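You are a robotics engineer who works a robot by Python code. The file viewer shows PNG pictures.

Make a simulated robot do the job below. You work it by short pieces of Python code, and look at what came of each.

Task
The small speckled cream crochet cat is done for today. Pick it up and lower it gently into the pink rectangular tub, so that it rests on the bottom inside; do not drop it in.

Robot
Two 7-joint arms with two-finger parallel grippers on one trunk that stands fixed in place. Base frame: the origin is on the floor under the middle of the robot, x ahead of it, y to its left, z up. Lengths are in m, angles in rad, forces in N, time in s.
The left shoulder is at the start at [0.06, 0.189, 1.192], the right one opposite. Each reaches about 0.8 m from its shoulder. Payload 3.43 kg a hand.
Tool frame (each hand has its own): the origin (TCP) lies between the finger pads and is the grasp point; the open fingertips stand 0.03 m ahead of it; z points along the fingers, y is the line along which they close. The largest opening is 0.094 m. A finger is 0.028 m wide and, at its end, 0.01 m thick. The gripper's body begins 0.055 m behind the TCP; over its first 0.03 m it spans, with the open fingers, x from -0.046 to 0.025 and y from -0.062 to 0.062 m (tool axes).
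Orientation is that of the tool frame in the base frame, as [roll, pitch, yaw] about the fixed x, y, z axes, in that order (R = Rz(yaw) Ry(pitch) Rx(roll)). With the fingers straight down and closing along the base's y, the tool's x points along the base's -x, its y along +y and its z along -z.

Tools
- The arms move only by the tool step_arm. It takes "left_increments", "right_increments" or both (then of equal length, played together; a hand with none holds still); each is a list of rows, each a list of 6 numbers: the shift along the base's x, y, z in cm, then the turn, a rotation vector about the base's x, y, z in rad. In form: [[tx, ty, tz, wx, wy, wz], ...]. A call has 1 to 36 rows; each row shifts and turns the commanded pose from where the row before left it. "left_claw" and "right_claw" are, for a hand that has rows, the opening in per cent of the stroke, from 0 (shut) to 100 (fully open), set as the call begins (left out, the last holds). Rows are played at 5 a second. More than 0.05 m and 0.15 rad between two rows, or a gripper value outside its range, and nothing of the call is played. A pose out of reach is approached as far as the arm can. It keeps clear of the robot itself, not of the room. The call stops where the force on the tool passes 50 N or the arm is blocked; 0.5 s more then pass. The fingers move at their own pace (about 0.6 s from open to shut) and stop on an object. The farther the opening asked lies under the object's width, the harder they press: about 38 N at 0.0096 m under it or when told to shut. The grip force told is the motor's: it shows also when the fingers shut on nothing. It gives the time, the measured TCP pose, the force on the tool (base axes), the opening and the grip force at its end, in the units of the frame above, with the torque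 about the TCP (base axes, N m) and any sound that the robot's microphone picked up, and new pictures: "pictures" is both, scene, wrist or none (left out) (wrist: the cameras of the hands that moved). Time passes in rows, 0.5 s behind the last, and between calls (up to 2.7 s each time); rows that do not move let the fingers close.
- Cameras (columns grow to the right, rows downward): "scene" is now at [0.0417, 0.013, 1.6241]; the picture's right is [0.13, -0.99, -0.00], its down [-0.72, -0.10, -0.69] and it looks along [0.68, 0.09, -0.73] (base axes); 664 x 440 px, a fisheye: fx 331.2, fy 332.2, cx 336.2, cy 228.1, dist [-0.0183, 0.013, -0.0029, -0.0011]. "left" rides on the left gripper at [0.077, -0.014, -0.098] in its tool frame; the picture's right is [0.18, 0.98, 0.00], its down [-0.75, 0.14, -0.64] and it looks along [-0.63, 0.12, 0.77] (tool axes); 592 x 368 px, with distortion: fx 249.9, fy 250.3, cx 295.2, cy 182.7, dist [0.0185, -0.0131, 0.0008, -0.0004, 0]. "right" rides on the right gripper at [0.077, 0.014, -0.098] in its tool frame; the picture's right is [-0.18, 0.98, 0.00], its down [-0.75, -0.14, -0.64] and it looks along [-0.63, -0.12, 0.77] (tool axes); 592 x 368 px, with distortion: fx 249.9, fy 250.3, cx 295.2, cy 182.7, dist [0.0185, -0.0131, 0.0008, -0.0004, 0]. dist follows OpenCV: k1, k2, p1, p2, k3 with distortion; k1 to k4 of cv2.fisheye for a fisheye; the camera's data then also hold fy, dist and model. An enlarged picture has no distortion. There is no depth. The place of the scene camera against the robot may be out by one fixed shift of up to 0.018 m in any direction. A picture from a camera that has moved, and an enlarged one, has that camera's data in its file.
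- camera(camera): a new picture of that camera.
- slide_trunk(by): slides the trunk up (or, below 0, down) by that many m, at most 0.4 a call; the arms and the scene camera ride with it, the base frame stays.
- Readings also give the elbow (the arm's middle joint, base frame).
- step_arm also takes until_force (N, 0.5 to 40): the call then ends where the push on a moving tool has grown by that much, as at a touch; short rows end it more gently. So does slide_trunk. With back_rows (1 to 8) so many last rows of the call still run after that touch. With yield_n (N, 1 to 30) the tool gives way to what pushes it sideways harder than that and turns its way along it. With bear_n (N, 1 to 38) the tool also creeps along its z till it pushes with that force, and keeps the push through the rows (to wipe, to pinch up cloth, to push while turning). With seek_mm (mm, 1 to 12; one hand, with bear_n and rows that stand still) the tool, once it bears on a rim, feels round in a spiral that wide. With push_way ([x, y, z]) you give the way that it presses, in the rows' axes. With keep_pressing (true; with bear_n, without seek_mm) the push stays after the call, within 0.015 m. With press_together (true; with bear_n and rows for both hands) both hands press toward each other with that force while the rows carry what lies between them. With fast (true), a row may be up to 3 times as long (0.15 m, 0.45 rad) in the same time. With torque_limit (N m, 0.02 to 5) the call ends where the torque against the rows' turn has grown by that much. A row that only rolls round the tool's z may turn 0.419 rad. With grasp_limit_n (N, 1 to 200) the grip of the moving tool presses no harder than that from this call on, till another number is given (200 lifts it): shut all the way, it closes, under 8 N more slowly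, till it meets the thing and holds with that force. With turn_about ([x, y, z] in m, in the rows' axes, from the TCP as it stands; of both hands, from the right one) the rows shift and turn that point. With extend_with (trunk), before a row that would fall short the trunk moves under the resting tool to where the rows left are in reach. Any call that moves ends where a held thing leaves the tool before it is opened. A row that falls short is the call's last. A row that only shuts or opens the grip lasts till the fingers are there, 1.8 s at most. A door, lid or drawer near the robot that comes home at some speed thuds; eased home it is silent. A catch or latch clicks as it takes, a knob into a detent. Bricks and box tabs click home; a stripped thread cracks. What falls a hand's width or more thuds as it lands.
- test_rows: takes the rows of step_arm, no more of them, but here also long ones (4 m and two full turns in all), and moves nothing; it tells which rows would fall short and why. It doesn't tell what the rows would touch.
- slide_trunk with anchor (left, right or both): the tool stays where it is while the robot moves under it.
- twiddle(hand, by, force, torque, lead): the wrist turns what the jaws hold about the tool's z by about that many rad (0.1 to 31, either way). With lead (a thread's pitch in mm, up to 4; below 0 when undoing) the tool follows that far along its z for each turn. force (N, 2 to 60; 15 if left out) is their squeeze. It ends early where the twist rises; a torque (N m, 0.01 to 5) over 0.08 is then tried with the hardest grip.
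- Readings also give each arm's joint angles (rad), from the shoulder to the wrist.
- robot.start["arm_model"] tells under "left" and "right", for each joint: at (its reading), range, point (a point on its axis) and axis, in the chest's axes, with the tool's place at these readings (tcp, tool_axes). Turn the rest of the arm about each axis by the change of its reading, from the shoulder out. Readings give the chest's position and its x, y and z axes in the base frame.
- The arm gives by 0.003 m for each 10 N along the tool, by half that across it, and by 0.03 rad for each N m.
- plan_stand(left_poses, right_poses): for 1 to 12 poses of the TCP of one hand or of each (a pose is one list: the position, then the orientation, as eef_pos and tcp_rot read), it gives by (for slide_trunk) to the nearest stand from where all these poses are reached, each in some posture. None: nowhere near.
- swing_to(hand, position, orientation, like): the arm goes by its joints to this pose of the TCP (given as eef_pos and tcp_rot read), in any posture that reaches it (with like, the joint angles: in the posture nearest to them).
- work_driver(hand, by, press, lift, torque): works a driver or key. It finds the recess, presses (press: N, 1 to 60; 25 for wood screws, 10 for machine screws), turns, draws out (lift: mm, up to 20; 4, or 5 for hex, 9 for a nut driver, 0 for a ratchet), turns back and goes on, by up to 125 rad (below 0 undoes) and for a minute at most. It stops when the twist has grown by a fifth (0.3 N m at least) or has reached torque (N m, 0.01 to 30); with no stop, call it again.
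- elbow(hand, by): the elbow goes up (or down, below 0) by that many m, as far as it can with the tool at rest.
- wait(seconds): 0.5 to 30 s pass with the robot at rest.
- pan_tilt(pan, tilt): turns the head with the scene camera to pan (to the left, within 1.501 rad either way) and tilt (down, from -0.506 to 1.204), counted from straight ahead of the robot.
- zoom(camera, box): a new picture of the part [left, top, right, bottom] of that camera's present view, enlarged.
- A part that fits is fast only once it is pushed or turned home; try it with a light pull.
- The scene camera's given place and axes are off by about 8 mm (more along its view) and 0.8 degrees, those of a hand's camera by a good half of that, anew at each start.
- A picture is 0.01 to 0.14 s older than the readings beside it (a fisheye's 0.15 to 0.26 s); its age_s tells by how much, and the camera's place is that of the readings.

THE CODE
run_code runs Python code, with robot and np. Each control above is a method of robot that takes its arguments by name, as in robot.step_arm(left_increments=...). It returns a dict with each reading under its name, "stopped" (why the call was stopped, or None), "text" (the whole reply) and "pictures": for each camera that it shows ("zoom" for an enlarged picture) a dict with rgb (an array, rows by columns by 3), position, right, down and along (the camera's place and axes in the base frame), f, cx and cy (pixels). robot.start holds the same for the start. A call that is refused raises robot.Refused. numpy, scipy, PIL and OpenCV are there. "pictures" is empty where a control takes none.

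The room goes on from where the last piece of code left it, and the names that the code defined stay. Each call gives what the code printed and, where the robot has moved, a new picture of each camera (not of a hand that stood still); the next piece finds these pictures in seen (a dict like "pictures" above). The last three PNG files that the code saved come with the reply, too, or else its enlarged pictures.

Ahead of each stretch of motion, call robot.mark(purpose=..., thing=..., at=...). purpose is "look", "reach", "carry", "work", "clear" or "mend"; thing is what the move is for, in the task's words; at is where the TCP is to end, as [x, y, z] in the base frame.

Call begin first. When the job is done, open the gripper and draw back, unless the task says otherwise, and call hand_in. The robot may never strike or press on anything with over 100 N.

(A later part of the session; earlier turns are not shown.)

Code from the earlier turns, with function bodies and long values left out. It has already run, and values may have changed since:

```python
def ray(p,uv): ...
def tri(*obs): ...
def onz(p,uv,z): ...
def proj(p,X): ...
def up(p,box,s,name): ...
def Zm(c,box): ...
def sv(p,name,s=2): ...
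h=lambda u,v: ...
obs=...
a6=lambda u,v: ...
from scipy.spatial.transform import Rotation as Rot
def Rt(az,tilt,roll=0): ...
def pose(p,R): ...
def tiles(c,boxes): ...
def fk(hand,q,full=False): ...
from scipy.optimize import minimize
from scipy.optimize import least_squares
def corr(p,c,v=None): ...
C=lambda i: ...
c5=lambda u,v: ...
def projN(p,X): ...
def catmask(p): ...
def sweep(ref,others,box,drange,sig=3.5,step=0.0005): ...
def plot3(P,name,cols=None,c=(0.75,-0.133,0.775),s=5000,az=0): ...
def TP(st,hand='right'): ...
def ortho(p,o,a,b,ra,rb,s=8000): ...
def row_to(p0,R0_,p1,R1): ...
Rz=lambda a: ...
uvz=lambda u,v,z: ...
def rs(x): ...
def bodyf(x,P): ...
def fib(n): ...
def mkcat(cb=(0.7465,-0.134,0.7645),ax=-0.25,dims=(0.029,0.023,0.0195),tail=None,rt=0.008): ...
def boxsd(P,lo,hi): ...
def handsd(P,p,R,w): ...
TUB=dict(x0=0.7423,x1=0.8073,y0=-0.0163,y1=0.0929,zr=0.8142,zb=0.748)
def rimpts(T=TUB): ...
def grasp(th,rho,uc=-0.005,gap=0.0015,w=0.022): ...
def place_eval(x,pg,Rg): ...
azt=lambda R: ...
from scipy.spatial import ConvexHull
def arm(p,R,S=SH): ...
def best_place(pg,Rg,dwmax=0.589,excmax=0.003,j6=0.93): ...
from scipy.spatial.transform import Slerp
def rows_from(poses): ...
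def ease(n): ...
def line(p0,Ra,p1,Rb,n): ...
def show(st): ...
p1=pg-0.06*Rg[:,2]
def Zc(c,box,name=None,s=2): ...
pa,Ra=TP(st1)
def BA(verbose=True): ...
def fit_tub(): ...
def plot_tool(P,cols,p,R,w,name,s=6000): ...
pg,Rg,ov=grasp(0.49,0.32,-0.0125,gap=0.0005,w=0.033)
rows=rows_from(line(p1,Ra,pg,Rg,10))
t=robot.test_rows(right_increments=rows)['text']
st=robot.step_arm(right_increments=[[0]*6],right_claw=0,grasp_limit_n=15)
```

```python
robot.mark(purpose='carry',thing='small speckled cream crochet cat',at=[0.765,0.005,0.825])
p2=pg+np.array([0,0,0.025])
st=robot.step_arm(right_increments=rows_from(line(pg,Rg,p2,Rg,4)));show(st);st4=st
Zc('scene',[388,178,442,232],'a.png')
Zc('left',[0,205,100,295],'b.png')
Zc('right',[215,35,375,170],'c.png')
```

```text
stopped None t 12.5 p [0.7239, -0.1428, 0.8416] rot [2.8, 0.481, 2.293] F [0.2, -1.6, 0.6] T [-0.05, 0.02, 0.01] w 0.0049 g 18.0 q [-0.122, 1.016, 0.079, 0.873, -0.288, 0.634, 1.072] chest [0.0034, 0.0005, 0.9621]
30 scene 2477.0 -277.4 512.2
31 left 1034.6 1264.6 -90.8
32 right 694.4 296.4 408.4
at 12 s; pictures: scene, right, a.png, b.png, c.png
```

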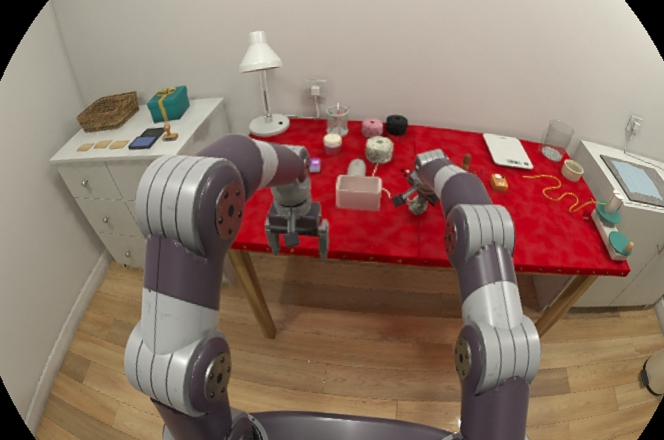

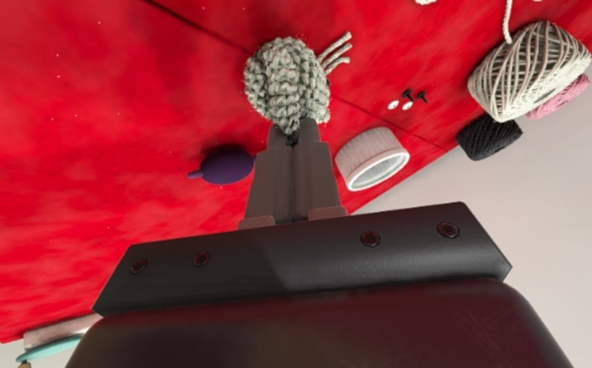

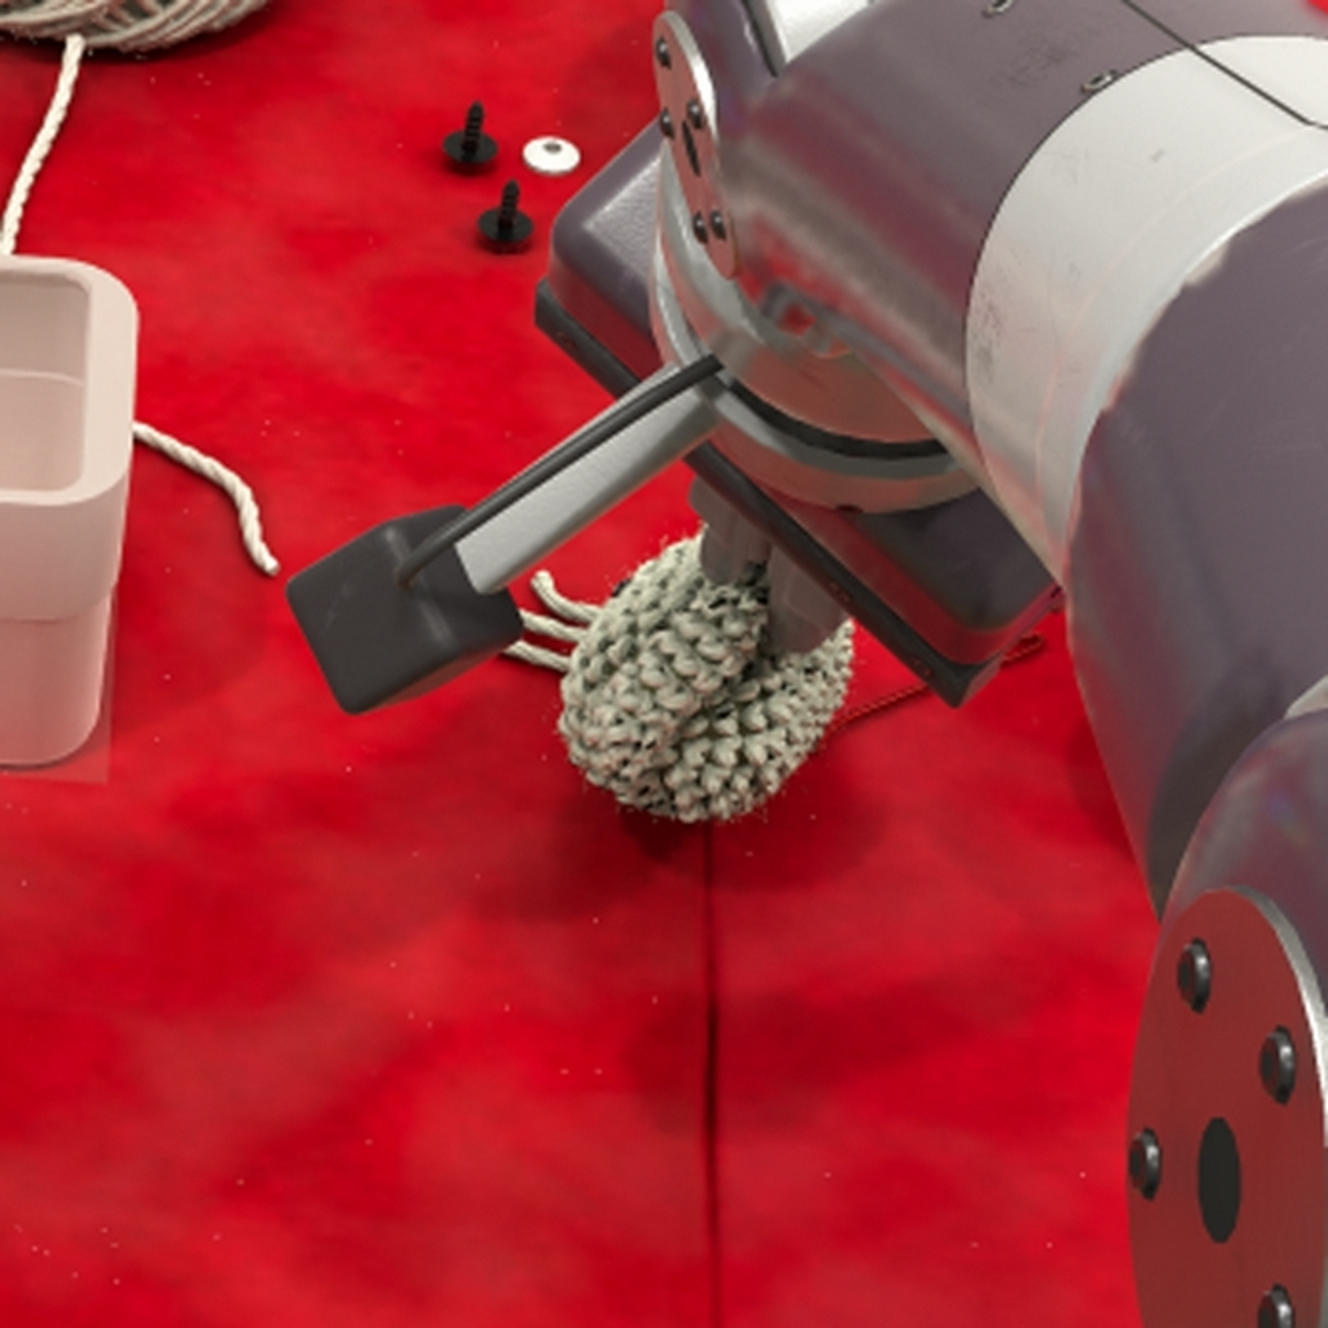

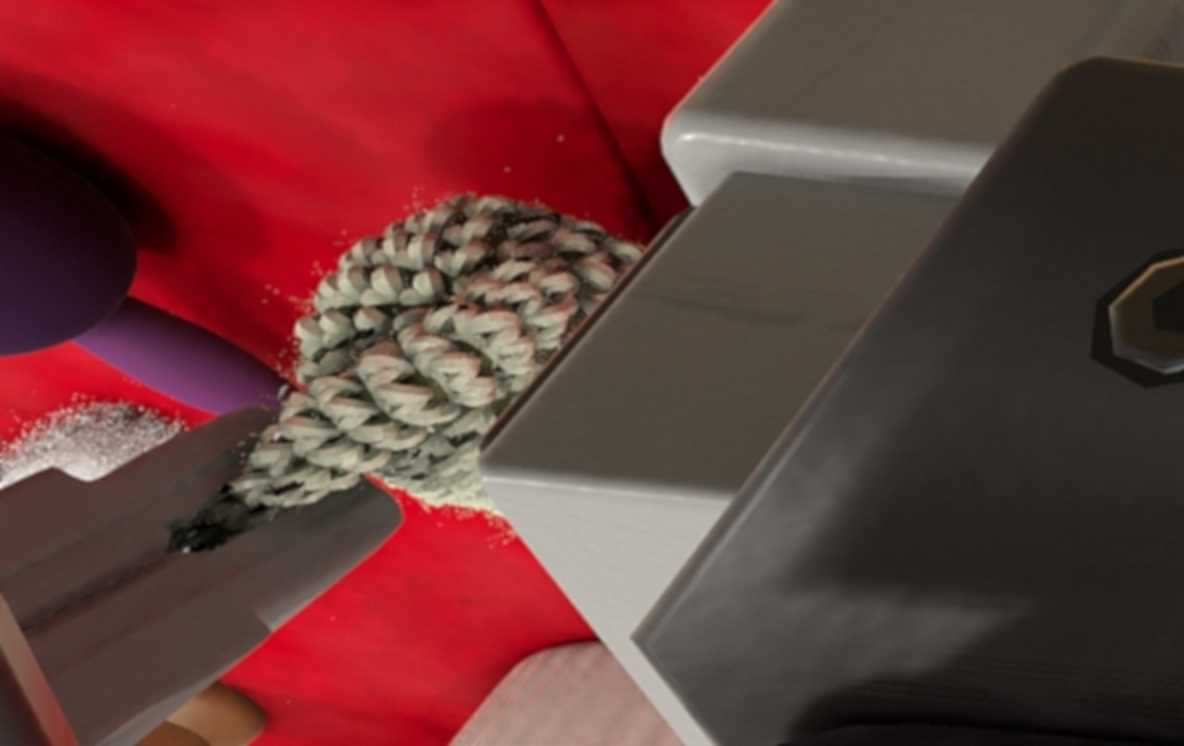

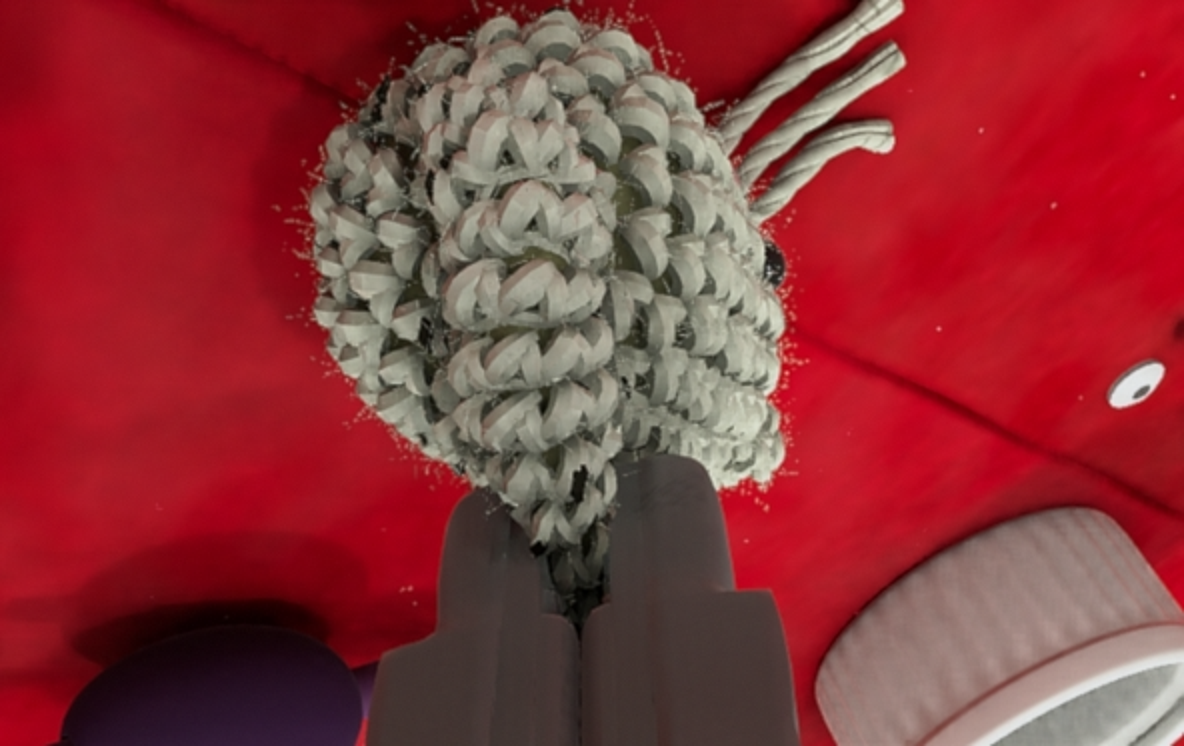

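```python
BA(['speck','speck4','matR','sp1'])
print('eye0',tri((C(5),c5(556,556)),(C(14),h(590,550)),(C(22),h(762,272)),(C(25),h(856,215))))
print('eye',tri((C(30),h(622,587)),(C(32),h(775,265))))
print('wh0',tri((C(14),h(450,490)),(C(25),h(1078,43))))
print('wh',tri((C(30),h(540,578)),(C(32),h(888,140))))
sil={30:[(700,535),(660,556),(630,580),(590,630),(562,685),(560,730),(585,780),(630,808),(690,820),(745,812),(790,770),(830,725),(850,680),(851,630)],
31:[(297,350),(305,310),(335,268),(400,220),(470,196),(540,210),(600,232),(640,248),(420,500),(480,512)],
32:[(480,485),(420,445),(360,390),(318,320),(308,220),(330,140),(385,80),(440,42),(550,12),(630,35),(690,90),(730,150),(765,230),(785,320),(778,400)]}
def bodypts(x,n=1500):
    d=fib(n);k=(np.abs(d[:,0])**3.2+(d[:,1]**2+d[:,2]**2)**1.6)**(1/3.2)
    return (d/k[:,None]*(0.030,0.023,0.020))@Rot.from_euler('xyz',x[3:6]).as_matrix().T+x[:3]
x00=np.array([0.7465,-0.1335,0.7675,0,0,-0.25])
def feat(x,P0): return Rot.from_euler('xyz',x[3:6]).as_matrix()@Rz(0.25)@(np.array(P0)-x00[:3])+x[:3]
EYE0=tri((C(5),c5(556,556)),(C(14),h(590,550)),(C(22),h(762,272)),(C(25),h(856,215)))[0]
EAR0=tri((C(3),(343,257)),(C(5),(268,293)),(C(14),h(695,436)),(C(22),h(783,452)))[0];print(EAR0)
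def fitbody(sil,feats,x0):
    def rs(x):
        P=bodypts(x);out=[]
        for i,pts in sil.items():
            p=C(i);u,v=projN(p,P);H=ConvexHull(np.c_[u,v]).equations
            q=np.array(pts)/2;out+=list((q@H[:,:2].T+H[:,2]).max(1)/p['f']*np.linalg.norm(x[:3]-p['position'])*1000)
        for i,uv,P0 in feats:
            p=C(i);out+=list((proj(p,feat(x,P0))-np.array(uv)/2)/p['f']*np.linalg.norm(x[:3]-p['position'])*1000)
        return np.array(out)
    s=least_squares(rs,x0,x_scale=[.01]*3+[.3]*3,loss='soft_l1',f_scale=1.5,diff_step=None);P=bodypts(s.x)
    print(s.x.round(4),'rms',s.fun.std().round(2),'min',P.min(0).round(4),'max',P.max(0).round(4),'ear',feat(s.x,EAR0).round(4));return s.x
xb=fitbody(sil,[(30,(622,587),EYE0),(32,(775,265),EYE0),(32,(775,465),EAR0)],x00+[0,0,0.015,0,0,0])
print('pinch',p2+Rg@[0.006,0,0.026])
```

```text
scene [ 0.0039 -0.0092 -0.0157  0.0027 -0.0016  0.0182]
left [ 0.0017 -0.003   0.0001 -0.0114  0.0021 -0.0059]
right [ 0.      0.0036 -0.0018  0.0081  0.0002  0.0048]
speck (array([ 0.6016, -0.1478,  0.7474]), [0.0001, 0.0002, 0.0001, 0.0001])
speck4 (array([ 0.6522, -0.1568,  0.7479]), [0.0003, 0.0001, 0.0002, 0.0004])
matR (array([ 0.7382, -0.0262,  0.7496]), [0.0001, 0.0004, 0.0003, 0.0002])
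sp1 (array([ 0.7195, -0.1277,  0.7968]), [0.0001, 0.0002, 0.0004, 0.0003, 0.0002, 0.0004])
eye0 (array([ 0.7687, -0.1163,  0.771 ]), [0.0003, 0.0002, 0.0003, 0.0002])
eye (array([ 0.7672, -0.1201,  0.7821]), [0.0002, 0.0002])
wh0 (array([ 0.8114, -0.0931,  0.7467]), [0.0005, 0.0005])
wh (array([ 0.8133, -0.1117,  0.7434]), [0.0, 0.0])
[ 0.7896 -0.1351  0.7835]
[ 0.7385 -0.1326  0.7871 -0.1063  0.1647 -0.4243] rms 1.22 min [ 0.7074 -0.1597  0.7656] max [ 0.7696 -0.1054  0.8086] ear [ 0.7831 -0.1409  0.795 ]
pinch [ 0.73418774 -0.14139671  0.81739282]
at 12 s; pictures: none, as the robot has not moved
```

```python
fit_tub();RIM=rimpts(TUB)
OUT=rimpts(dict(x0=TUB['x0']-0.0035,x1=TUB['x1']+0.0045,y0=TUB['y0']-0.009,y1=TUB['y1']+0.009,zr=TUB['zr']))
RIMS=np.vstack([RIM,OUT])
PIN=np.array([0.006,0,0.026]);Rb=Rot.from_euler('xyz',xb[3:6]).as_matrix();ax=Rb[:,0]
off=xb[:3]-(p2+Rg@PIN)
def Rplace(yaw,pitch,roll):
    D=Rot.from_euler('xyz',[roll,pitch,yaw]).as_matrix()@Rot.from_euler('xyz',[0,xb[4],xb[5]]).as_matrix().T
    return D@Rg,D
for yaw in (1.35,1.5):
  for pitch in (0.16,0.0,-0.15):
    for roll in (-0.4,-0.6,-0.8,-1.0):
        R,D=Rplace(yaw,pitch,roll);o=D@off
        pin=np.array([0.7745-0.6*o[0],0.034-0.6*o[1],0.798]);p=pin-R@PIN
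        print(yaw,pitch,roll,azt(R),'off',o.round(3),'rim %.1f'%(1000*handsd(RIMS,p,R,0.022).min()),np.round(arm(p,R),3),np.round(arm(p+[0,0,0.09],R),3),'cam',(p+R@[0.085,0.014,-0.108]).round(3))
```

```text
[ 0.8182 -0.0067 -0.0383  0.0347  0.0641 -0.0638  0.0546 -0.0547 -0.035
  0.0302] 0.6169399505296519
{'x0': np.float64(0.7420486193653306), 'x1': np.float64(0.8071515665894629), 'y0': np.float64(-0.015650607991634168), 'y1': np.float64(0.09359998560439323), 'zr': np.float64(0.8181977210528328), 'zb': 0.751}
1.35 0.16 -0.4 (1.06, 0.6) off [ 0.003 -0.    -0.032] rim -2.9 [0.662 1.132] [0.672 1.25 ] cam [ 0.701 -0.088  0.864]
1.35 0.16 -0.6 (0.84, 0.68) off [ 0.009 -0.002 -0.031] rim -7.5 [0.627 0.961] [0.636 1.088] cam [ 0.689 -0.087  0.854]
1.35 0.16 -0.8 (0.69, 0.79) off [ 0.014 -0.002 -0.028] rim -4.4 [0.594 0.779] [0.601 0.914] cam [ 0.68  -0.087  0.843]
1.35 0.16 -1.0 (0.59, 0.92) off [ 0.02  -0.003 -0.025] rim 3.2 [0.566 0.338] [0.57  0.462] cam [ 0.673 -0.087  0.832]
1.35 0.0 -0.4 (1.11, 0.75) off [ 0.004  0.005 -0.031] rim -4.5 [0.65  1.091] [0.657 1.198] cam [ 0.698 -0.099  0.841]
1.35 0.0 -0.6 (0.92, 0.82) off [ 0.01   0.003 -0.03 ] rim -7.5 [0.615 0.916] [0.621 1.03 ] cam [ 0.687 -0.097  0.832]
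1.35 0.0 -0.8 (0.77, 0.92) off [ 0.015  0.002 -0.028] rim -3.6 [0.583 0.592] [0.587 0.724] cam [ 0.678 -0.095  0.821]
1.35 0.0 -1.0 (0.66, 1.04) off [ 0.02   0.001 -0.024] rim 2.7 [0.557 0.401] [0.558 0.43 ] cam [ 0.672 -0.093  0.809]
1.35 -0.15 -0.4 (1.14, 0.9) off [ 0.005  0.009 -0.03 ] rim -6.4 [0.641 1.072] [0.645 1.163] cam [ 0.696 -0.107  0.819]
1.35 -0.15 -0.6 (0.97, 0.96) off [ 0.011  0.008 -0.029] rim -7.4 [0.607 0.895] [0.61  0.991] cam [ 0.686 -0.103  0.81 ]
1.35 -0.15 -0.8 (0.82, 1.04) off [ 0.016  0.006 -0.027] rim -2.6 [0.577 0.606] [0.577 0.662] cam [ 0.677 -0.099  0.799]
1.35 -0.15 -1.0 (0.71, 1.15) off [ 0.021  0.004 -0.023] rim -1.8 [0.552 0.527] [0.549 0.499] cam [ 0.671 -0.095  0.787]
1.5 0.16 -0.4 (1.21, 0.6) off [ 0.003  0.    -0.032] rim -1.6 [0.678 1.214] [0.687 1.327] cam [ 0.72  -0.097  0.864]
1.5 0.16 -0.6 (0.99, 0.68) off [ 0.009 -0.    -0.031] rim -7.5 [0.64  1.048] [0.649 1.167] cam [ 0.708 -0.098  0.854]
1.5 0.16 -0.8 (0.84, 0.79) off [ 0.015 -0.    -0.028] rim -4.0 [0.606 0.875] [0.613 0.999] cam [ 0.699 -0.1    0.843]
1.5 0.16 -1.0 (0.74, 0.92) off [ 0.02  -0.    -0.025] rim 4.1 [0.577 0.525] [0.581 0.645] cam [ 0.692 -0.101  0.832]
1.5 0.0 -0.4 (1.26, 0.75) off [ 0.003  0.005 -0.031] rim -2.4 [0.67 1.2 ] [0.677 1.3  ] cam [ 0.719 -0.109  0.841]
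1.5 0.0 -0.6 (1.07, 0.82) off [ 0.009  0.005 -0.03 ] rim -7.4 [0.634 1.033] [0.64  1.138] cam [ 0.707 -0.108  0.832]
1.5 0.0 -0.8 (0.92, 0.92) off [ 0.015  0.004 -0.028] rim -3.5 [0.6   0.864] [0.604 0.969] cam [ 0.698 -0.108  0.821]
1.5 0.0 -1.0 (0.81, 1.04) off [ 0.02   0.004 -0.024] rim 4.0 [0.572 0.58 ] [0.573 0.634] cam [ 0.692 -0.107  0.809]
1.5 -0.15 -0.4 (1.29, 0.9) off [ 0.003  0.01  -0.03 ] rim -3.7 [0.666 1.202] [0.67  1.287] cam [ 0.718 -0.117  0.819]
1.5 -0.15 -0.6 (1.12, 0.96) off [ 0.009  0.009 -0.029] rim -7.4 [0.63  1.038] [0.633 1.124] cam [ 0.707 -0.114  0.81 ]
1.5 -0.15 -0.8 (0.97, 1.04) off [ 0.015  0.008 -0.027] rim -3.2 [0.598 0.875] [0.598 0.956] cam [ 0.698 -0.112  0.799]
1.5 -0.15 -1.0 (0.86, 1.15) off [ 0.02   0.007 -0.023] rim 0.9 [0.571 0.671] [0.568 0.682] cam [ 0.692 -0.109  0.787]
at 12 s; pictures: none, as the robot has not moved
```

```python
def handsd(P,p,R,w):
    q=(P-p)@R
    return np.minimum.reduce([boxsd(q,(-0.014,-w/2-0.010,-0.055),(0.014,w/2+0.010,0.03)),boxsd(q,(-0.014,-w/2-0.015,-0.055),(0.014,w/2+0.015,0.008)),boxsd(q,(-0.046,-0.062,-0.12),(0.025,0.062,-0.055))])
BP=np.vstack([bodypts(xb,500),[feat(xb,EAR0)],[feat(xb,(0.783,-0.152,0.755))],[feat(xb,(0.710,-0.121,0.775))]])-(p2+Rg@PIN)
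def lean(o):
    n=np.cross([0,0,-1],o/np.linalg.norm(o));s=np.linalg.norm(n);return n/max(s,1e-9)*np.arcsin(s)
def hang(R,k=0.55):
    U=Rot.from_rotvec(lean(off)*(1/k-1)).as_matrix()   # unloaded shape
    D=R@Rg.T@U
    return Rot.from_rotvec(-lean(D@off)*(1-k)).as_matrix()@D
def ev(y,w=0.006,extra=0.003):
    R=Rt(y[2],y[3],y[4]);D=hang(R);A=BP@D.T
    pin=np.array([y[0],y[1],TUB['zb']-A[:,2].min()-extra]);A=A+pin;p=pin-R@PIN
    wall=np.array([A[:,0].min()-TUB['x0']-0.001,TUB['x1']-0.001-A[:,0].max(),A[:,1].min()-TUB['y0'],TUB['y1']-A[:,1].max()])
    a=D@ax
    return dict(p=p,R=R,pin=pin,wall=wall,rim=handsd(RIMS,p,R,w).min(),arm=arm(p,R),off=D@off,yaw=np.arctan2(a[1],a[0]),pitch=-np.arcsin(a[2]))
sc=np.array([.01,.01,.1,.1,.1])
for w in (0.006,0.018):
  for Dm in (0.585,0.590):
    for y0 in ([77.6,2,6,9,0,0],[77.6,2.5,8,10,4,0],[77.6,2.5,3,9,4,0]):
        def cons(y):
            e=ev(y[:5]*sc,w);return 1000*np.r_[e['wall']-y[5]*.001-[0,0,.004,.004],e['rim']-y[5]*.001,Dm-e['arm'][0],(0.9-e['arm'][1])*.05,(0.3-abs(e['pitch']))*0.05]
        s=minimize(lambda y:-y[5],y0,constraints={'type':'ineq','fun':cons},method='SLSQP',options=dict(maxiter=100,eps=1e-3))
        e=ev(s.x[:5]*sc,w);print(w,(s.x[2:5]*.1).round(2),'pin',e['pin'].round(4),'wall',(e['wall']*1000).round(1),'rim %.1f'%(e['rim']*1000),np.round(e['arm'],3),e['off'].round(3),'yaw %.2f pitch %.2f'%(e['yaw'],e['pitch']))
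```

```text
0.006 [ 7.08 -5.34 -0.21] pin [0.7649 0.0287 0.7989] wall [-7.9  7.2 22.7 15.9] rim -7.9 [0.585 0.626] [-0.     0.009 -0.031] yaw 0.89 pitch -0.05
0.006 [ 0.6   0.83 -0.12] pin [0.7716 0.0136 0.7994] wall [-2.9 -2.9  6.3 34.9] rim -2.9 [0.585 0.541] [ 0.     0.007 -0.031] yaw 0.74 pitch 0.02
0.006 [0.61 0.84 0.04] pin [0.7715 0.0133 0.7999] wall [-0.5 -0.8  3.5 33.6] rim -4.1 [0.585 0.551] [ 0.001  0.005 -0.031] yaw 0.88 pitch 0.03
0.006 [0.53 0.81 0.74] pin [0.7779 0.0229 0.8019] wall [14.1 -1.   3.3 26.5] rim -2.8 [0.59  0.577] [ 0.004 -0.002 -0.031] yaw 1.28 pitch 0.18
0.006 [ 0.56  0.8  -0.04] pin [0.7717 0.0215 0.7998] wall [-2.5 -2.5 13.1 27.3] rim -2.5 [0.59  0.603] [-0.     0.006 -0.031] yaw 0.76 pitch 0.04
0.006 [ 0.56  0.79 -0.04] pin [0.7718 0.0174 0.7999] wall [-2.4 -2.4  8.8 31.4] rim -2.4 [0.59  0.611] [-0.     0.006 -0.031] yaw 0.77 pitch 0.05
0.018 [ 0.71  0.93 -0.35] pin [0.772  0.0287 0.7984] wall [-3.5 -3.5 24.9 18.8] rim -3.5 [0.585 0.552] [-0.    0.01 -0.03] yaw 0.70 pitch -0.04
0.018 [0.55 0.82 0.04] pin [0.7709 0.0231 0.7999] wall [-1.5 -1.5 13.6 25. ] rim -6.2 [0.585 0.518] [ 0.001  0.005 -0.031] yaw 0.82 pitch 0.04
0.018 [ 0.74  0.97 -0.41] pin [0.772  0.0311 0.7982] wall [-3.5 -3.5 28.3 16. ] rim -3.5 [0.585 0.568] [-0.     0.011 -0.03 ] yaw 0.70 pitch -0.06
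0.018 [ 0.77  0.93 -0.3 ] pin [0.772  0.0278 0.7986] wall [-1.6 -1.3 22.9 17.8] rim -4.3 [0.591 0.656] [-0.001  0.01  -0.03 ] yaw 0.81 pitch -0.04
0.018 [-28.21  -7.79  36.12] pin [0.7534 0.0346 0.7975] wall [ 1.3  3.6  9.2 26. ] rim 0.6 [0.533 0.899] [ 0.017 -0.011 -0.024] yaw 1.07 pitch 0.28
0.018 [ 0.8   1.01 -0.48] pin [0.7724 0.0451 0.7979] wall [-3.1 -3.1 43.5  1.2] rim -3.1 [0.59  0.627] [-0.001  0.012 -0.029] yaw 0.72 pitch -0.08
at 12 s; pictures: none, as the robot has not moved
```

```python
RIMS=np.vstack([RIM,OUT]+[OUT[::3]-[0,0,d] for d in (0.01,0.02,0.035)])
BP=BP[ConvexHull(BP).vertices]
res=[]
for az in np.arange(-0.3,1.15,0.1):
  for th in np.arange(0.7,1.35,0.05):
    for ro in np.arange(-3.1,3.1,0.2):
        R=Rt(az,th,ro);D=hang(R);A=BP@D.T
        ext=np.ptp(A[:,0])
        if ext>0.063: continue
        for pen in (0.0,0.005):
            x=TUB['x1']-0.001+pen-A[:,0].max();y=TUB['y0']+0.008-A[:,1].min()
            pin=np.array([x,y,TUB['zb']-A[:,2].min()-0.003]);p=pin-R@PIN;Dq=arm(p,R)
            if Dq[0]>0.590 or Dq[1]>0.9: continue
            a=D@ax
            res.append([pen,handsd(RIMS,p,R,0.006).min()*1000,handsd(RIMS,p,R,0.018).min()*1000,az,th,ro,ext*1000,*pin,*Dq,np.arctan2(a[1],a[0]),-np.arcsin(a[2]),*(D@off)])
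res=np.array(res);np.set_printoptions(suppress=True,linewidth=200)
for pen in (0,0.005):
  for col in (1,2):
    k=res[res[:,0]==pen];print(pen,col);print(k[np.argsort(-k[:,col])[:8]].round(3))
k=res[res[:,0]==0.005]
print('best per roll')
for ro in np.unique(k[:,5]): kk=k[k[:,5]==ro];print(kk[kk[:,2].argmax()].round(3))
```

```text
0 1
[[ 0.    -3.031 -8.427  0.5    0.8    1.1   44.835  0.777  0.032  0.803  0.59   0.562  1.495  0.291  0.007 -0.004 -0.031]
 [ 0.    -3.847 -7.562  0.5    0.8    0.7   52.137  0.776  0.026  0.802  0.59   0.561  1.221  0.171  0.004 -0.001 -0.032]
 [ 0.    -3.957 -9.682  0.6    0.85   1.1   43.693  0.776  0.031  0.803  0.587  0.525  1.581  0.276  0.008 -0.003 -0.031]
 [ 0.    -3.993 -8.885  0.6    0.85   0.9   45.891  0.777  0.03   0.802  0.588  0.539  1.448  0.209  0.006 -0.002 -0.031]
 [ 0.    -4.04  -9.95   0.4    0.8    1.3   43.902  0.776  0.033  0.803  0.586  0.481  1.536  0.361  0.008 -0.006 -0.03 ]
 [ 0.    -4.188 -9.306  0.4    0.8    1.1   46.938  0.776  0.031  0.803  0.587  0.49   1.395  0.291  0.007 -0.005 -0.031]
 [ 0.    -4.195 -8.235  0.6    0.85   0.7   49.13   0.777  0.027  0.802  0.588  0.545  1.315  0.15   0.005 -0.001 -0.031]
 [ 0.    -4.207 -7.806  0.7    0.9    0.5   50.291  0.777  0.025  0.801  0.59   0.601  1.279  0.077  0.004  0.002 -0.032]]
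0 2
[[ 0.    -6.793 -6.861 -0.1    1.35  -3.1   40.04   0.756  0.027  0.793  0.543  0.761 -1.579  1.43   0.03  -0.011 -0.004]
 [ 0.    -7.02  -7.039 -0.2    1.35  -3.1   40.079  0.758  0.03   0.793  0.559  0.797 -1.679  1.43   0.028 -0.014 -0.004]
 [ 0.    -7.048 -7.339  0.     1.35  -3.1   40.252  0.755  0.024  0.793  0.53   0.741 -1.479  1.43   0.031 -0.008 -0.004]
 [ 0.    -5.047 -7.433  0.7    0.9    0.1   60.295  0.773  0.018  0.8    0.586  0.575  1.01   0.003  0.001  0.005 -0.031]
 [ 0.    -3.847 -7.562  0.5    0.8    0.7   52.137  0.776  0.026  0.802  0.59   0.561  1.221  0.171  0.004 -0.001 -0.032]
 [ 0.    -7.362 -7.583  0.1    1.35  -3.1   40.737  0.755  0.021  0.793  0.521  0.732 -1.379  1.43   0.031 -0.005 -0.004]
 [ 0.    -4.862 -7.794  0.7    0.9    0.3   55.221  0.775  0.021  0.8    0.588  0.588  1.146  0.034  0.002  0.004 -0.032]
 [ 0.    -4.207 -7.806  0.7    0.9    0.5   50.291  0.777  0.025  0.801  0.59   0.601  1.279  0.077  0.004  0.002 -0.032]]
0.005 1
[[ 0.005 -2.161 -7.463  0.5    0.85   1.1   44.941  0.781  0.031  0.803  0.586  0.463  1.481  0.276  0.008 -0.004 -0.031]
 [ 0.005 -2.445 -5.308  0.5    0.8    0.3   62.533  0.776  0.021  0.801  0.59   0.566  0.945  0.084  0.001  0.002 -0.032]
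 [ 0.005 -2.527 -7.035  0.5    0.85   0.9   48.08   0.781  0.029  0.802  0.587  0.47   1.348  0.209  0.006 -0.003 -0.031]
 [ 0.005 -2.574 -5.558  0.6    0.85   0.3   59.094  0.778  0.02   0.801  0.589  0.565  1.046  0.059  0.002  0.003 -0.032]
 [ 0.005 -2.814 -8.807  0.4    0.85   1.3   44.027  0.78   0.033  0.803  0.582  0.382  1.517  0.349  0.009 -0.006 -0.03 ]
 [ 0.005 -3.009 -8.638  0.6    0.9    1.1   43.544  0.781  0.031  0.802  0.584  0.462  1.568  0.259  0.009 -0.003 -0.03 ]
 [ 0.005 -3.088 -7.075  0.5    0.85   0.7   52.567  0.78   0.026  0.802  0.586  0.46   1.215  0.15   0.005 -0.001 -0.031]
 [ 0.005 -3.093 -6.635  0.4    0.8    0.7   56.27   0.778  0.025  0.802  0.589  0.514  1.121  0.171  0.004 -0.002 -0.032]]
0.005 2
[[ 0.005 -2.445 -5.308  0.5    0.8    0.3   62.533  0.776  0.021  0.801  0.59   0.566  0.945  0.084  0.001  0.002 -0.032]
 [ 0.005 -2.574 -5.558  0.6    0.85   0.3   59.094  0.778  0.02   0.801  0.589  0.565  1.046  0.059  0.002  0.003 -0.032]
 [ 0.005 -4.083 -6.456  0.7    0.95   0.1   60.312  0.777  0.017  0.8    0.584  0.541  1.014 -0.024  0.002  0.006 -0.031]
 [ 0.005 -3.093 -6.635  0.4    0.8    0.7   56.27   0.778  0.025  0.802  0.589  0.514  1.121  0.171  0.004 -0.002 -0.032]
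 [ 0.005 -3.931 -6.824  0.7    0.95   0.3   55.357  0.779  0.021  0.8    0.586  0.548  1.147  0.01   0.003  0.004 -0.031]
 [ 0.005 -3.58  -6.86   0.4    0.8    0.5   61.353  0.776  0.023  0.801  0.586  0.488  0.984  0.123  0.003  0.    -0.032]
 [ 0.005 -3.49  -7.027  0.7    0.95   0.5   50.207  0.782  0.025  0.801  0.588  0.557  1.277  0.054  0.004  0.002 -0.031]
 [ 0.005 -2.527 -7.035  0.5    0.85   0.9   48.08   0.781  0.029  0.802  0.587  0.47   1.348  0.209  0.006 -0.003 -0.031]]
best per roll
[ 0.005 -7.714 -7.86   0.     1.35  -3.1   40.252  0.76   0.024  0.793  0.535  0.723 -1.479  1.43   0.031 -0.008 -0.004]
[ 0.005 -7.431 -8.006  0.9    1.35  -2.9   51.221  0.763 -0.005  0.791  0.578  0.889 -0.494  1.215  0.022  0.022 -0.002]
[ 0.005 -9.447 -9.447  0.8    1.35  -2.7   54.925  0.762 -0.003  0.79   0.562  0.826 -0.528  1.003  0.022  0.023 -0.002]
[ 0.005 -7.758 -9.757  0.3    0.7   -2.5   47.632  0.768  0.027  0.808  0.589  0.631 -1.754  0.699  0.02   0.009 -0.023]
[  0.005  -8.056 -10.366  -0.3     1.3    -2.3    42.107   0.759   0.037   0.79    0.576   0.817  -1.539   0.62    0.031  -0.001  -0.007]
[  0.005  -8.541 -11.289  -0.3     1.3    -2.1    44.684   0.759   0.036   0.788   0.574   0.817  -1.437   0.44    0.03    0.003  -0.01 ]
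[  0.005  -6.929 -11.891   0.1     1.3    -1.9    56.896   0.759   0.015   0.787   0.522   0.655  -0.925   0.279   0.024   0.016  -0.013]
[  0.005  -7.947 -12.266   0.      1.35   -1.7    58.225   0.759   0.013   0.785   0.528   0.741  -0.874   0.112   0.024   0.015  -0.015]
[  0.005  -8.482 -12.385  -0.1     1.35   -1.5    59.216   0.76    0.011   0.788   0.537   0.758  -0.837   0.005   0.022   0.013  -0.02 ]
[  0.005 -11.486 -13.129  -0.2     1.1    -1.3    60.295   0.762   0.016   0.793   0.559   0.569  -0.876   0.048   0.018   0.01   -0.024]
[  0.005 -10.117 -13.269  -0.3     1.2    -1.1    62.382   0.76    0.018   0.793   0.567   0.73   -0.793  -0.077   0.018   0.008  -0.025]
[  0.005  -8.975 -11.214   0.8     1.05   -0.1    60.99    0.777   0.014   0.799   0.586   0.638   0.988  -0.099   0.001   0.009  -0.03 ]
[ 0.005 -4.083 -6.456  0.7    0.95   0.1   60.312  0.777  0.017  0.8    0.584  0.541  1.014 -0.024  0.002  0.006 -0.031]
[ 0.005 -2.445 -5.308  0.5    0.8    0.3   62.533  0.776  0.021  0.801  0.59   0.566  0.945  0.084  0.001  0.002 -0.032]
[ 0.005 -3.58  -6.86   0.4    0.8    0.5   61.353  0.776  0.023  0.801  0.586  0.488  0.984  0.123  0.003  0.    -0.032]
[ 0.005 -3.093 -6.635  0.4    0.8    0.7   56.27   0.778  0.025  0.802  0.589  0.514  1.121  0.171  0.004 -0.002 -0.032]
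[ 0.005 -2.527 -7.035  0.5    0.85   0.9   48.08   0.781  0.029  0.802  0.587  0.47   1.348  0.209  0.006 -0.003 -0.031]
[ 0.005 -2.161 -7.463  0.5    0.85   1.1   44.941  0.781  0.031  0.803  0.586  0.463  1.481  0.276  0.008 -0.004 -0.031]
[ 0.005 -2.814 -8.807  0.4    0.85   1.3   44.027  0.78   0.033  0.803  0.582  0.382  1.517  0.349  0.009 -0.006 -0.03 ]
[ 0.005 -3.543 -8.853  0.3    0.8    1.5   43.46   0.78   0.034  0.803  0.589  0.507  1.582  0.437  0.009 -0.008 -0.029]
[  0.005  -5.752 -10.431   0.2     0.8     1.7    43.76    0.779   0.034   0.803   0.589   0.519   1.637   0.516   0.011  -0.009  -0.029]
[  0.005  -8.055 -11.996   0.3     0.75    1.9    54.073   0.774   0.032   0.804   0.59    0.577   1.939   0.598   0.013  -0.009  -0.028]
[  0.005 -11.922 -12.886   0.3     1.35    2.1    41.795   0.769   0.032   0.799   0.53    0.639   1.654   0.649   0.021  -0.008  -0.022]
[  0.005 -10.695 -12.095   0.2     0.75    2.3    61.459   0.769   0.03    0.805   0.585   0.527   2.246   0.749   0.016  -0.009  -0.026]
[  0.005 -10.099 -11.768   0.7     1.3     2.5    53.306   0.76    0.015   0.801   0.541   0.709   2.355   0.972   0.026   0.003  -0.017]
[  0.005  -9.841 -10.456   0.7     0.75    2.7    61.401   0.763   0.011   0.807   0.587   0.697  -3.013   0.865   0.02    0.004  -0.024]
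[  0.005 -10.19  -10.19    0.8     1.25    2.9    47.592   0.76    0.002   0.8     0.555   0.736   3.096   1.331   0.027   0.012  -0.012]
at 12 s; pictures: none, as the robot has not moved
```

```python
def onx(p,uv,x):
    o,d=ray(p,uv);return (o+d*(x-o[0])/d[0]).round(4)
for x in (0.8055,0.803,0.80):
    print(x,'floor edge',onx(C(6),a6(450,404),x),onx(C(7),h(630,362),x),'fillet top',onx(C(6),a6(450,385),x),onx(C(7),h(630,376),x))
print('step',onx(C(6),a6(500,236),0.807),onx(C(7),h(500,478),0.807),onx(C(13),h(660,575),0.807))
TUB0=dict(TUB)
def set_tub(dx=0,dy=0):
    global RIMS
    TUB.update(TUB0)
    for k in('x0','x1'):TUB[k]+=dx
    for k in('y0','y1'):TUB[k]+=dy
    O=rimpts(dict(x0=TUB['x0']-0.0035,x1=TUB['x1']+0.0045,y0=TUB['y0']-0.009,y1=TUB['y1']+0.009,zr=TUB['zr']))
    RIMS=np.vstack([rimpts(TUB),O]+[O[::3]-[0,0,d] for d in (0.01,0.02,0.035)])
def search(pen,Dm,extmax=0.06,ygap=0.008,n=3):
    res=[]
    for az in np.arange(0.2,1.25,0.05):
      for ro in np.arange(-0.4,1.7,0.1):
        for th in np.arange(0.4,1.2,0.02):
            R=Rt(az,th,ro);D=hang(R);A=BP@D.T;ext=np.ptp(A[:,0])
            if ext>extmax: continue
            pin=np.array([TUB['x1']-0.001+pen-A[:,0].max(),TUB['y0']+ygap-A[:,1].min(),TUB['zb']-A[:,2].min()]);p=pin-R@PIN;Dq=arm(p,R)
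            if Dq[0]>Dm or Dq[1]>0.9: continue
            a=D@ax
            res.append([handsd(RIMS,p,R,0.006).min()*1000,handsd(RIMS,p,R,0.018).min()*1000,az,th,ro,ext*1000,*pin,*Dq,np.arctan2(a[1],a[0]),-np.arcsin(a[2])]);break
    res=np.array(res);print(res[np.argsort(-res[:,0]-res[:,1])[:n]].round(3))
set_tub();print('as is');search(0.005,0.592,ygap=0.005)
for dx,dy in ((-0.035,-0.012),):
    set_tub(dx,dy);print(dx,dy);search(-0.002,0.588);search(0.003,0.590)
set_tub()
```

```text
0.8055 floor edge [0.8055 0.0496 0.7557] [0.8055 0.0535 0.7558] fillet top [0.8055 0.0498 0.7602] [0.8055 0.0544 0.7602]
0.803 floor edge [0.803  0.0495 0.7585] [0.803  0.054  0.7586] fillet top [0.803  0.0496 0.7631] [0.803  0.0549 0.763 ]
0.8 floor edge [0.8    0.0493 0.762 ] [0.8    0.0546 0.762 ] fillet top [0.8    0.0495 0.7665] [0.8    0.0555 0.7664]
step [0.807  0.043  0.7942] [0.807  0.0351 0.7949] [0.807  0.0443 0.7932]
as is
[[ 2.158 -3.667  0.45   0.8    1.2   44.367  0.781  0.029  0.806  0.592  0.583  1.515  0.326]
 [ 1.911 -4.031  0.5    0.82   1.2   43.714  0.781  0.029  0.806  0.59   0.547  1.558  0.32 ]
 [ 1.796 -4.087  0.55   0.82   1.2   43.858  0.781  0.029  0.806  0.592  0.6    1.608  0.32 ]]
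-0.035 -0.012
[[ 5.929 -0.07   0.55   0.62   1.1   44.502  0.742  0.021  0.807  0.587  0.752  1.599  0.345]
 [ 5.755 -0.205  0.75   0.68   0.9   44.947  0.742  0.019  0.806  0.588  0.788  1.633  0.271]
 [ 5.641 -0.315  0.6    0.64   1.    44.381  0.743  0.02   0.806  0.586  0.737  1.567  0.311]]
[[ 9.564  3.574  0.65   0.66   1.    44.613  0.747  0.02   0.806  0.589  0.775  1.612  0.305]
 [ 9.454  3.502  0.7    0.68   0.9   44.416  0.748  0.019  0.806  0.59   0.786  1.583  0.271]
 [ 9.35   3.35   0.55   0.64   1.1   44.399  0.747  0.02   0.807  0.588  0.741  1.593  0.339]]
at 12 s; pictures: none, as the robot has not moved
```

```python
TUB0['zb']=0.755;set_tub()
def bez(P,s):
    P=np.array(P,float)
    while len(P)>1: P=P[:-1]*(1-s)+P[1:]*s
    return P[0]
Rh=Rt(0.58,0.86,0.9)
ctrl=[p2+Rg@PIN,(0.735,-0.135,0.905),(0.75,-0.08,0.915),(0.773,0.031,0.890)]
sl=Slerp([0,1],Rot.from_matrix([Rg,Rh]))
path=[(bez(ctrl,s)-sl(s).as_matrix()@PIN,sl(s).as_matrix()) for s in ease(22)]
for p,R in path[::2]:
    A=BP@hang(R).T+p+R@PIN
    print(p.round(3),np.round(arm(p,R),3),'cat-tub %.3f'%boxsd(A,(0.738,-0.025,0.74),(0.812,0.104,0.8182)).min(),'cam',(p+R@[0.085,0.014,-0.108]).round(3))
rows=rows_from(path);print(max(np.linalg.norm(r[3:]) for r in rows))
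t=robot.test_rows(right_increments=rows)['text'];print(t)
if t.startswith('every'):
    robot.mark(purpose='carry',thing='small speckled cream crochet cat',at=list(map(float,np.array([0.777,0.03,0.806])-Rh@PIN)))
    st=robot.step_arm(right_increments=rows);show(st);st5=st;ph=path[-1][0]
```

```text
[ 0.724 -0.143  0.842] [0.56  0.619] cat-tub 0.081 cam [ 0.623 -0.065  0.897]
[ 0.724 -0.142  0.848] [0.557 0.599] cat-tub 0.081 cam [ 0.619 -0.068  0.9  ]
[ 0.723 -0.14   0.863] [0.552 0.546] cat-tub 0.081 cam [ 0.61  -0.075  0.907]
[ 0.724 -0.134  0.882] [0.544 0.473] cat-tub 0.078 cam [ 0.599 -0.085  0.916]
[ 0.725 -0.123  0.9  ] [0.538 0.392] cat-tub 0.071 cam [ 0.591 -0.099  0.922]
[ 0.728 -0.106  0.913] [0.535 0.325] cat-tub 0.060 cam [ 0.591 -0.112  0.926]
[ 0.733 -0.084  0.921] [0.537 0.3  ] cat-tub 0.047 cam [ 0.6   -0.121  0.929]
[ 0.738 -0.057  0.923] [0.545 0.331] cat-tub 0.034 cam [ 0.618 -0.124  0.93 ]
[ 0.744 -0.028  0.92 ] [0.558 0.404] cat-tub 0.028 cam [ 0.64  -0.118  0.931]
[ 0.75  -0.001  0.916] [0.571 0.498] cat-tub 0.024 cam [ 0.662 -0.107  0.931]
[0.754 0.018 0.912] [0.583 0.592] cat-tub 0.020 cam [ 0.678 -0.095  0.932]
[0.756 0.025 0.91 ] [0.587 0.641] cat-tub 0.018 cam [ 0.684 -0.091  0.932]
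0.14364319389858543
every row is in reach
stopped None t 17.1 p [0.7571, 0.0262, 0.9088] rot [-2.404, 0.497, -1.469] F [0.6, 0.8, -0.2] T [0.01, 0.02, 0.01] w 0.0048 g 17.6 q [-0.223, 1.164, 0.007, 0.56, 0.468, 0.63, -1.522] chest [0.0034, 0.0007, 0.9621]
at 17 s; pictures: scene, right
```

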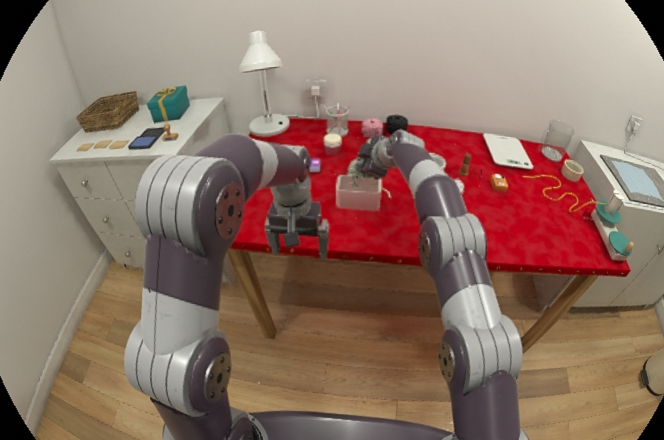

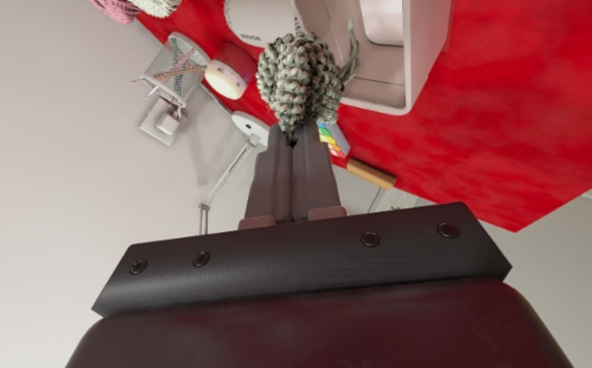

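```python
Zc('scene',[332,152,392,212],'a.png')
Zc('right',[235,0,465,150],'b.png')
Zc('right',[235,20,375,150],'c.png')
```

```text
33 scene 2477.0 133.2 684.3
34 right 624.6 159.5 454.7
35 right 721.7 267.6 467.3
at 19 s; pictures: a.png, b.png, c.png
```

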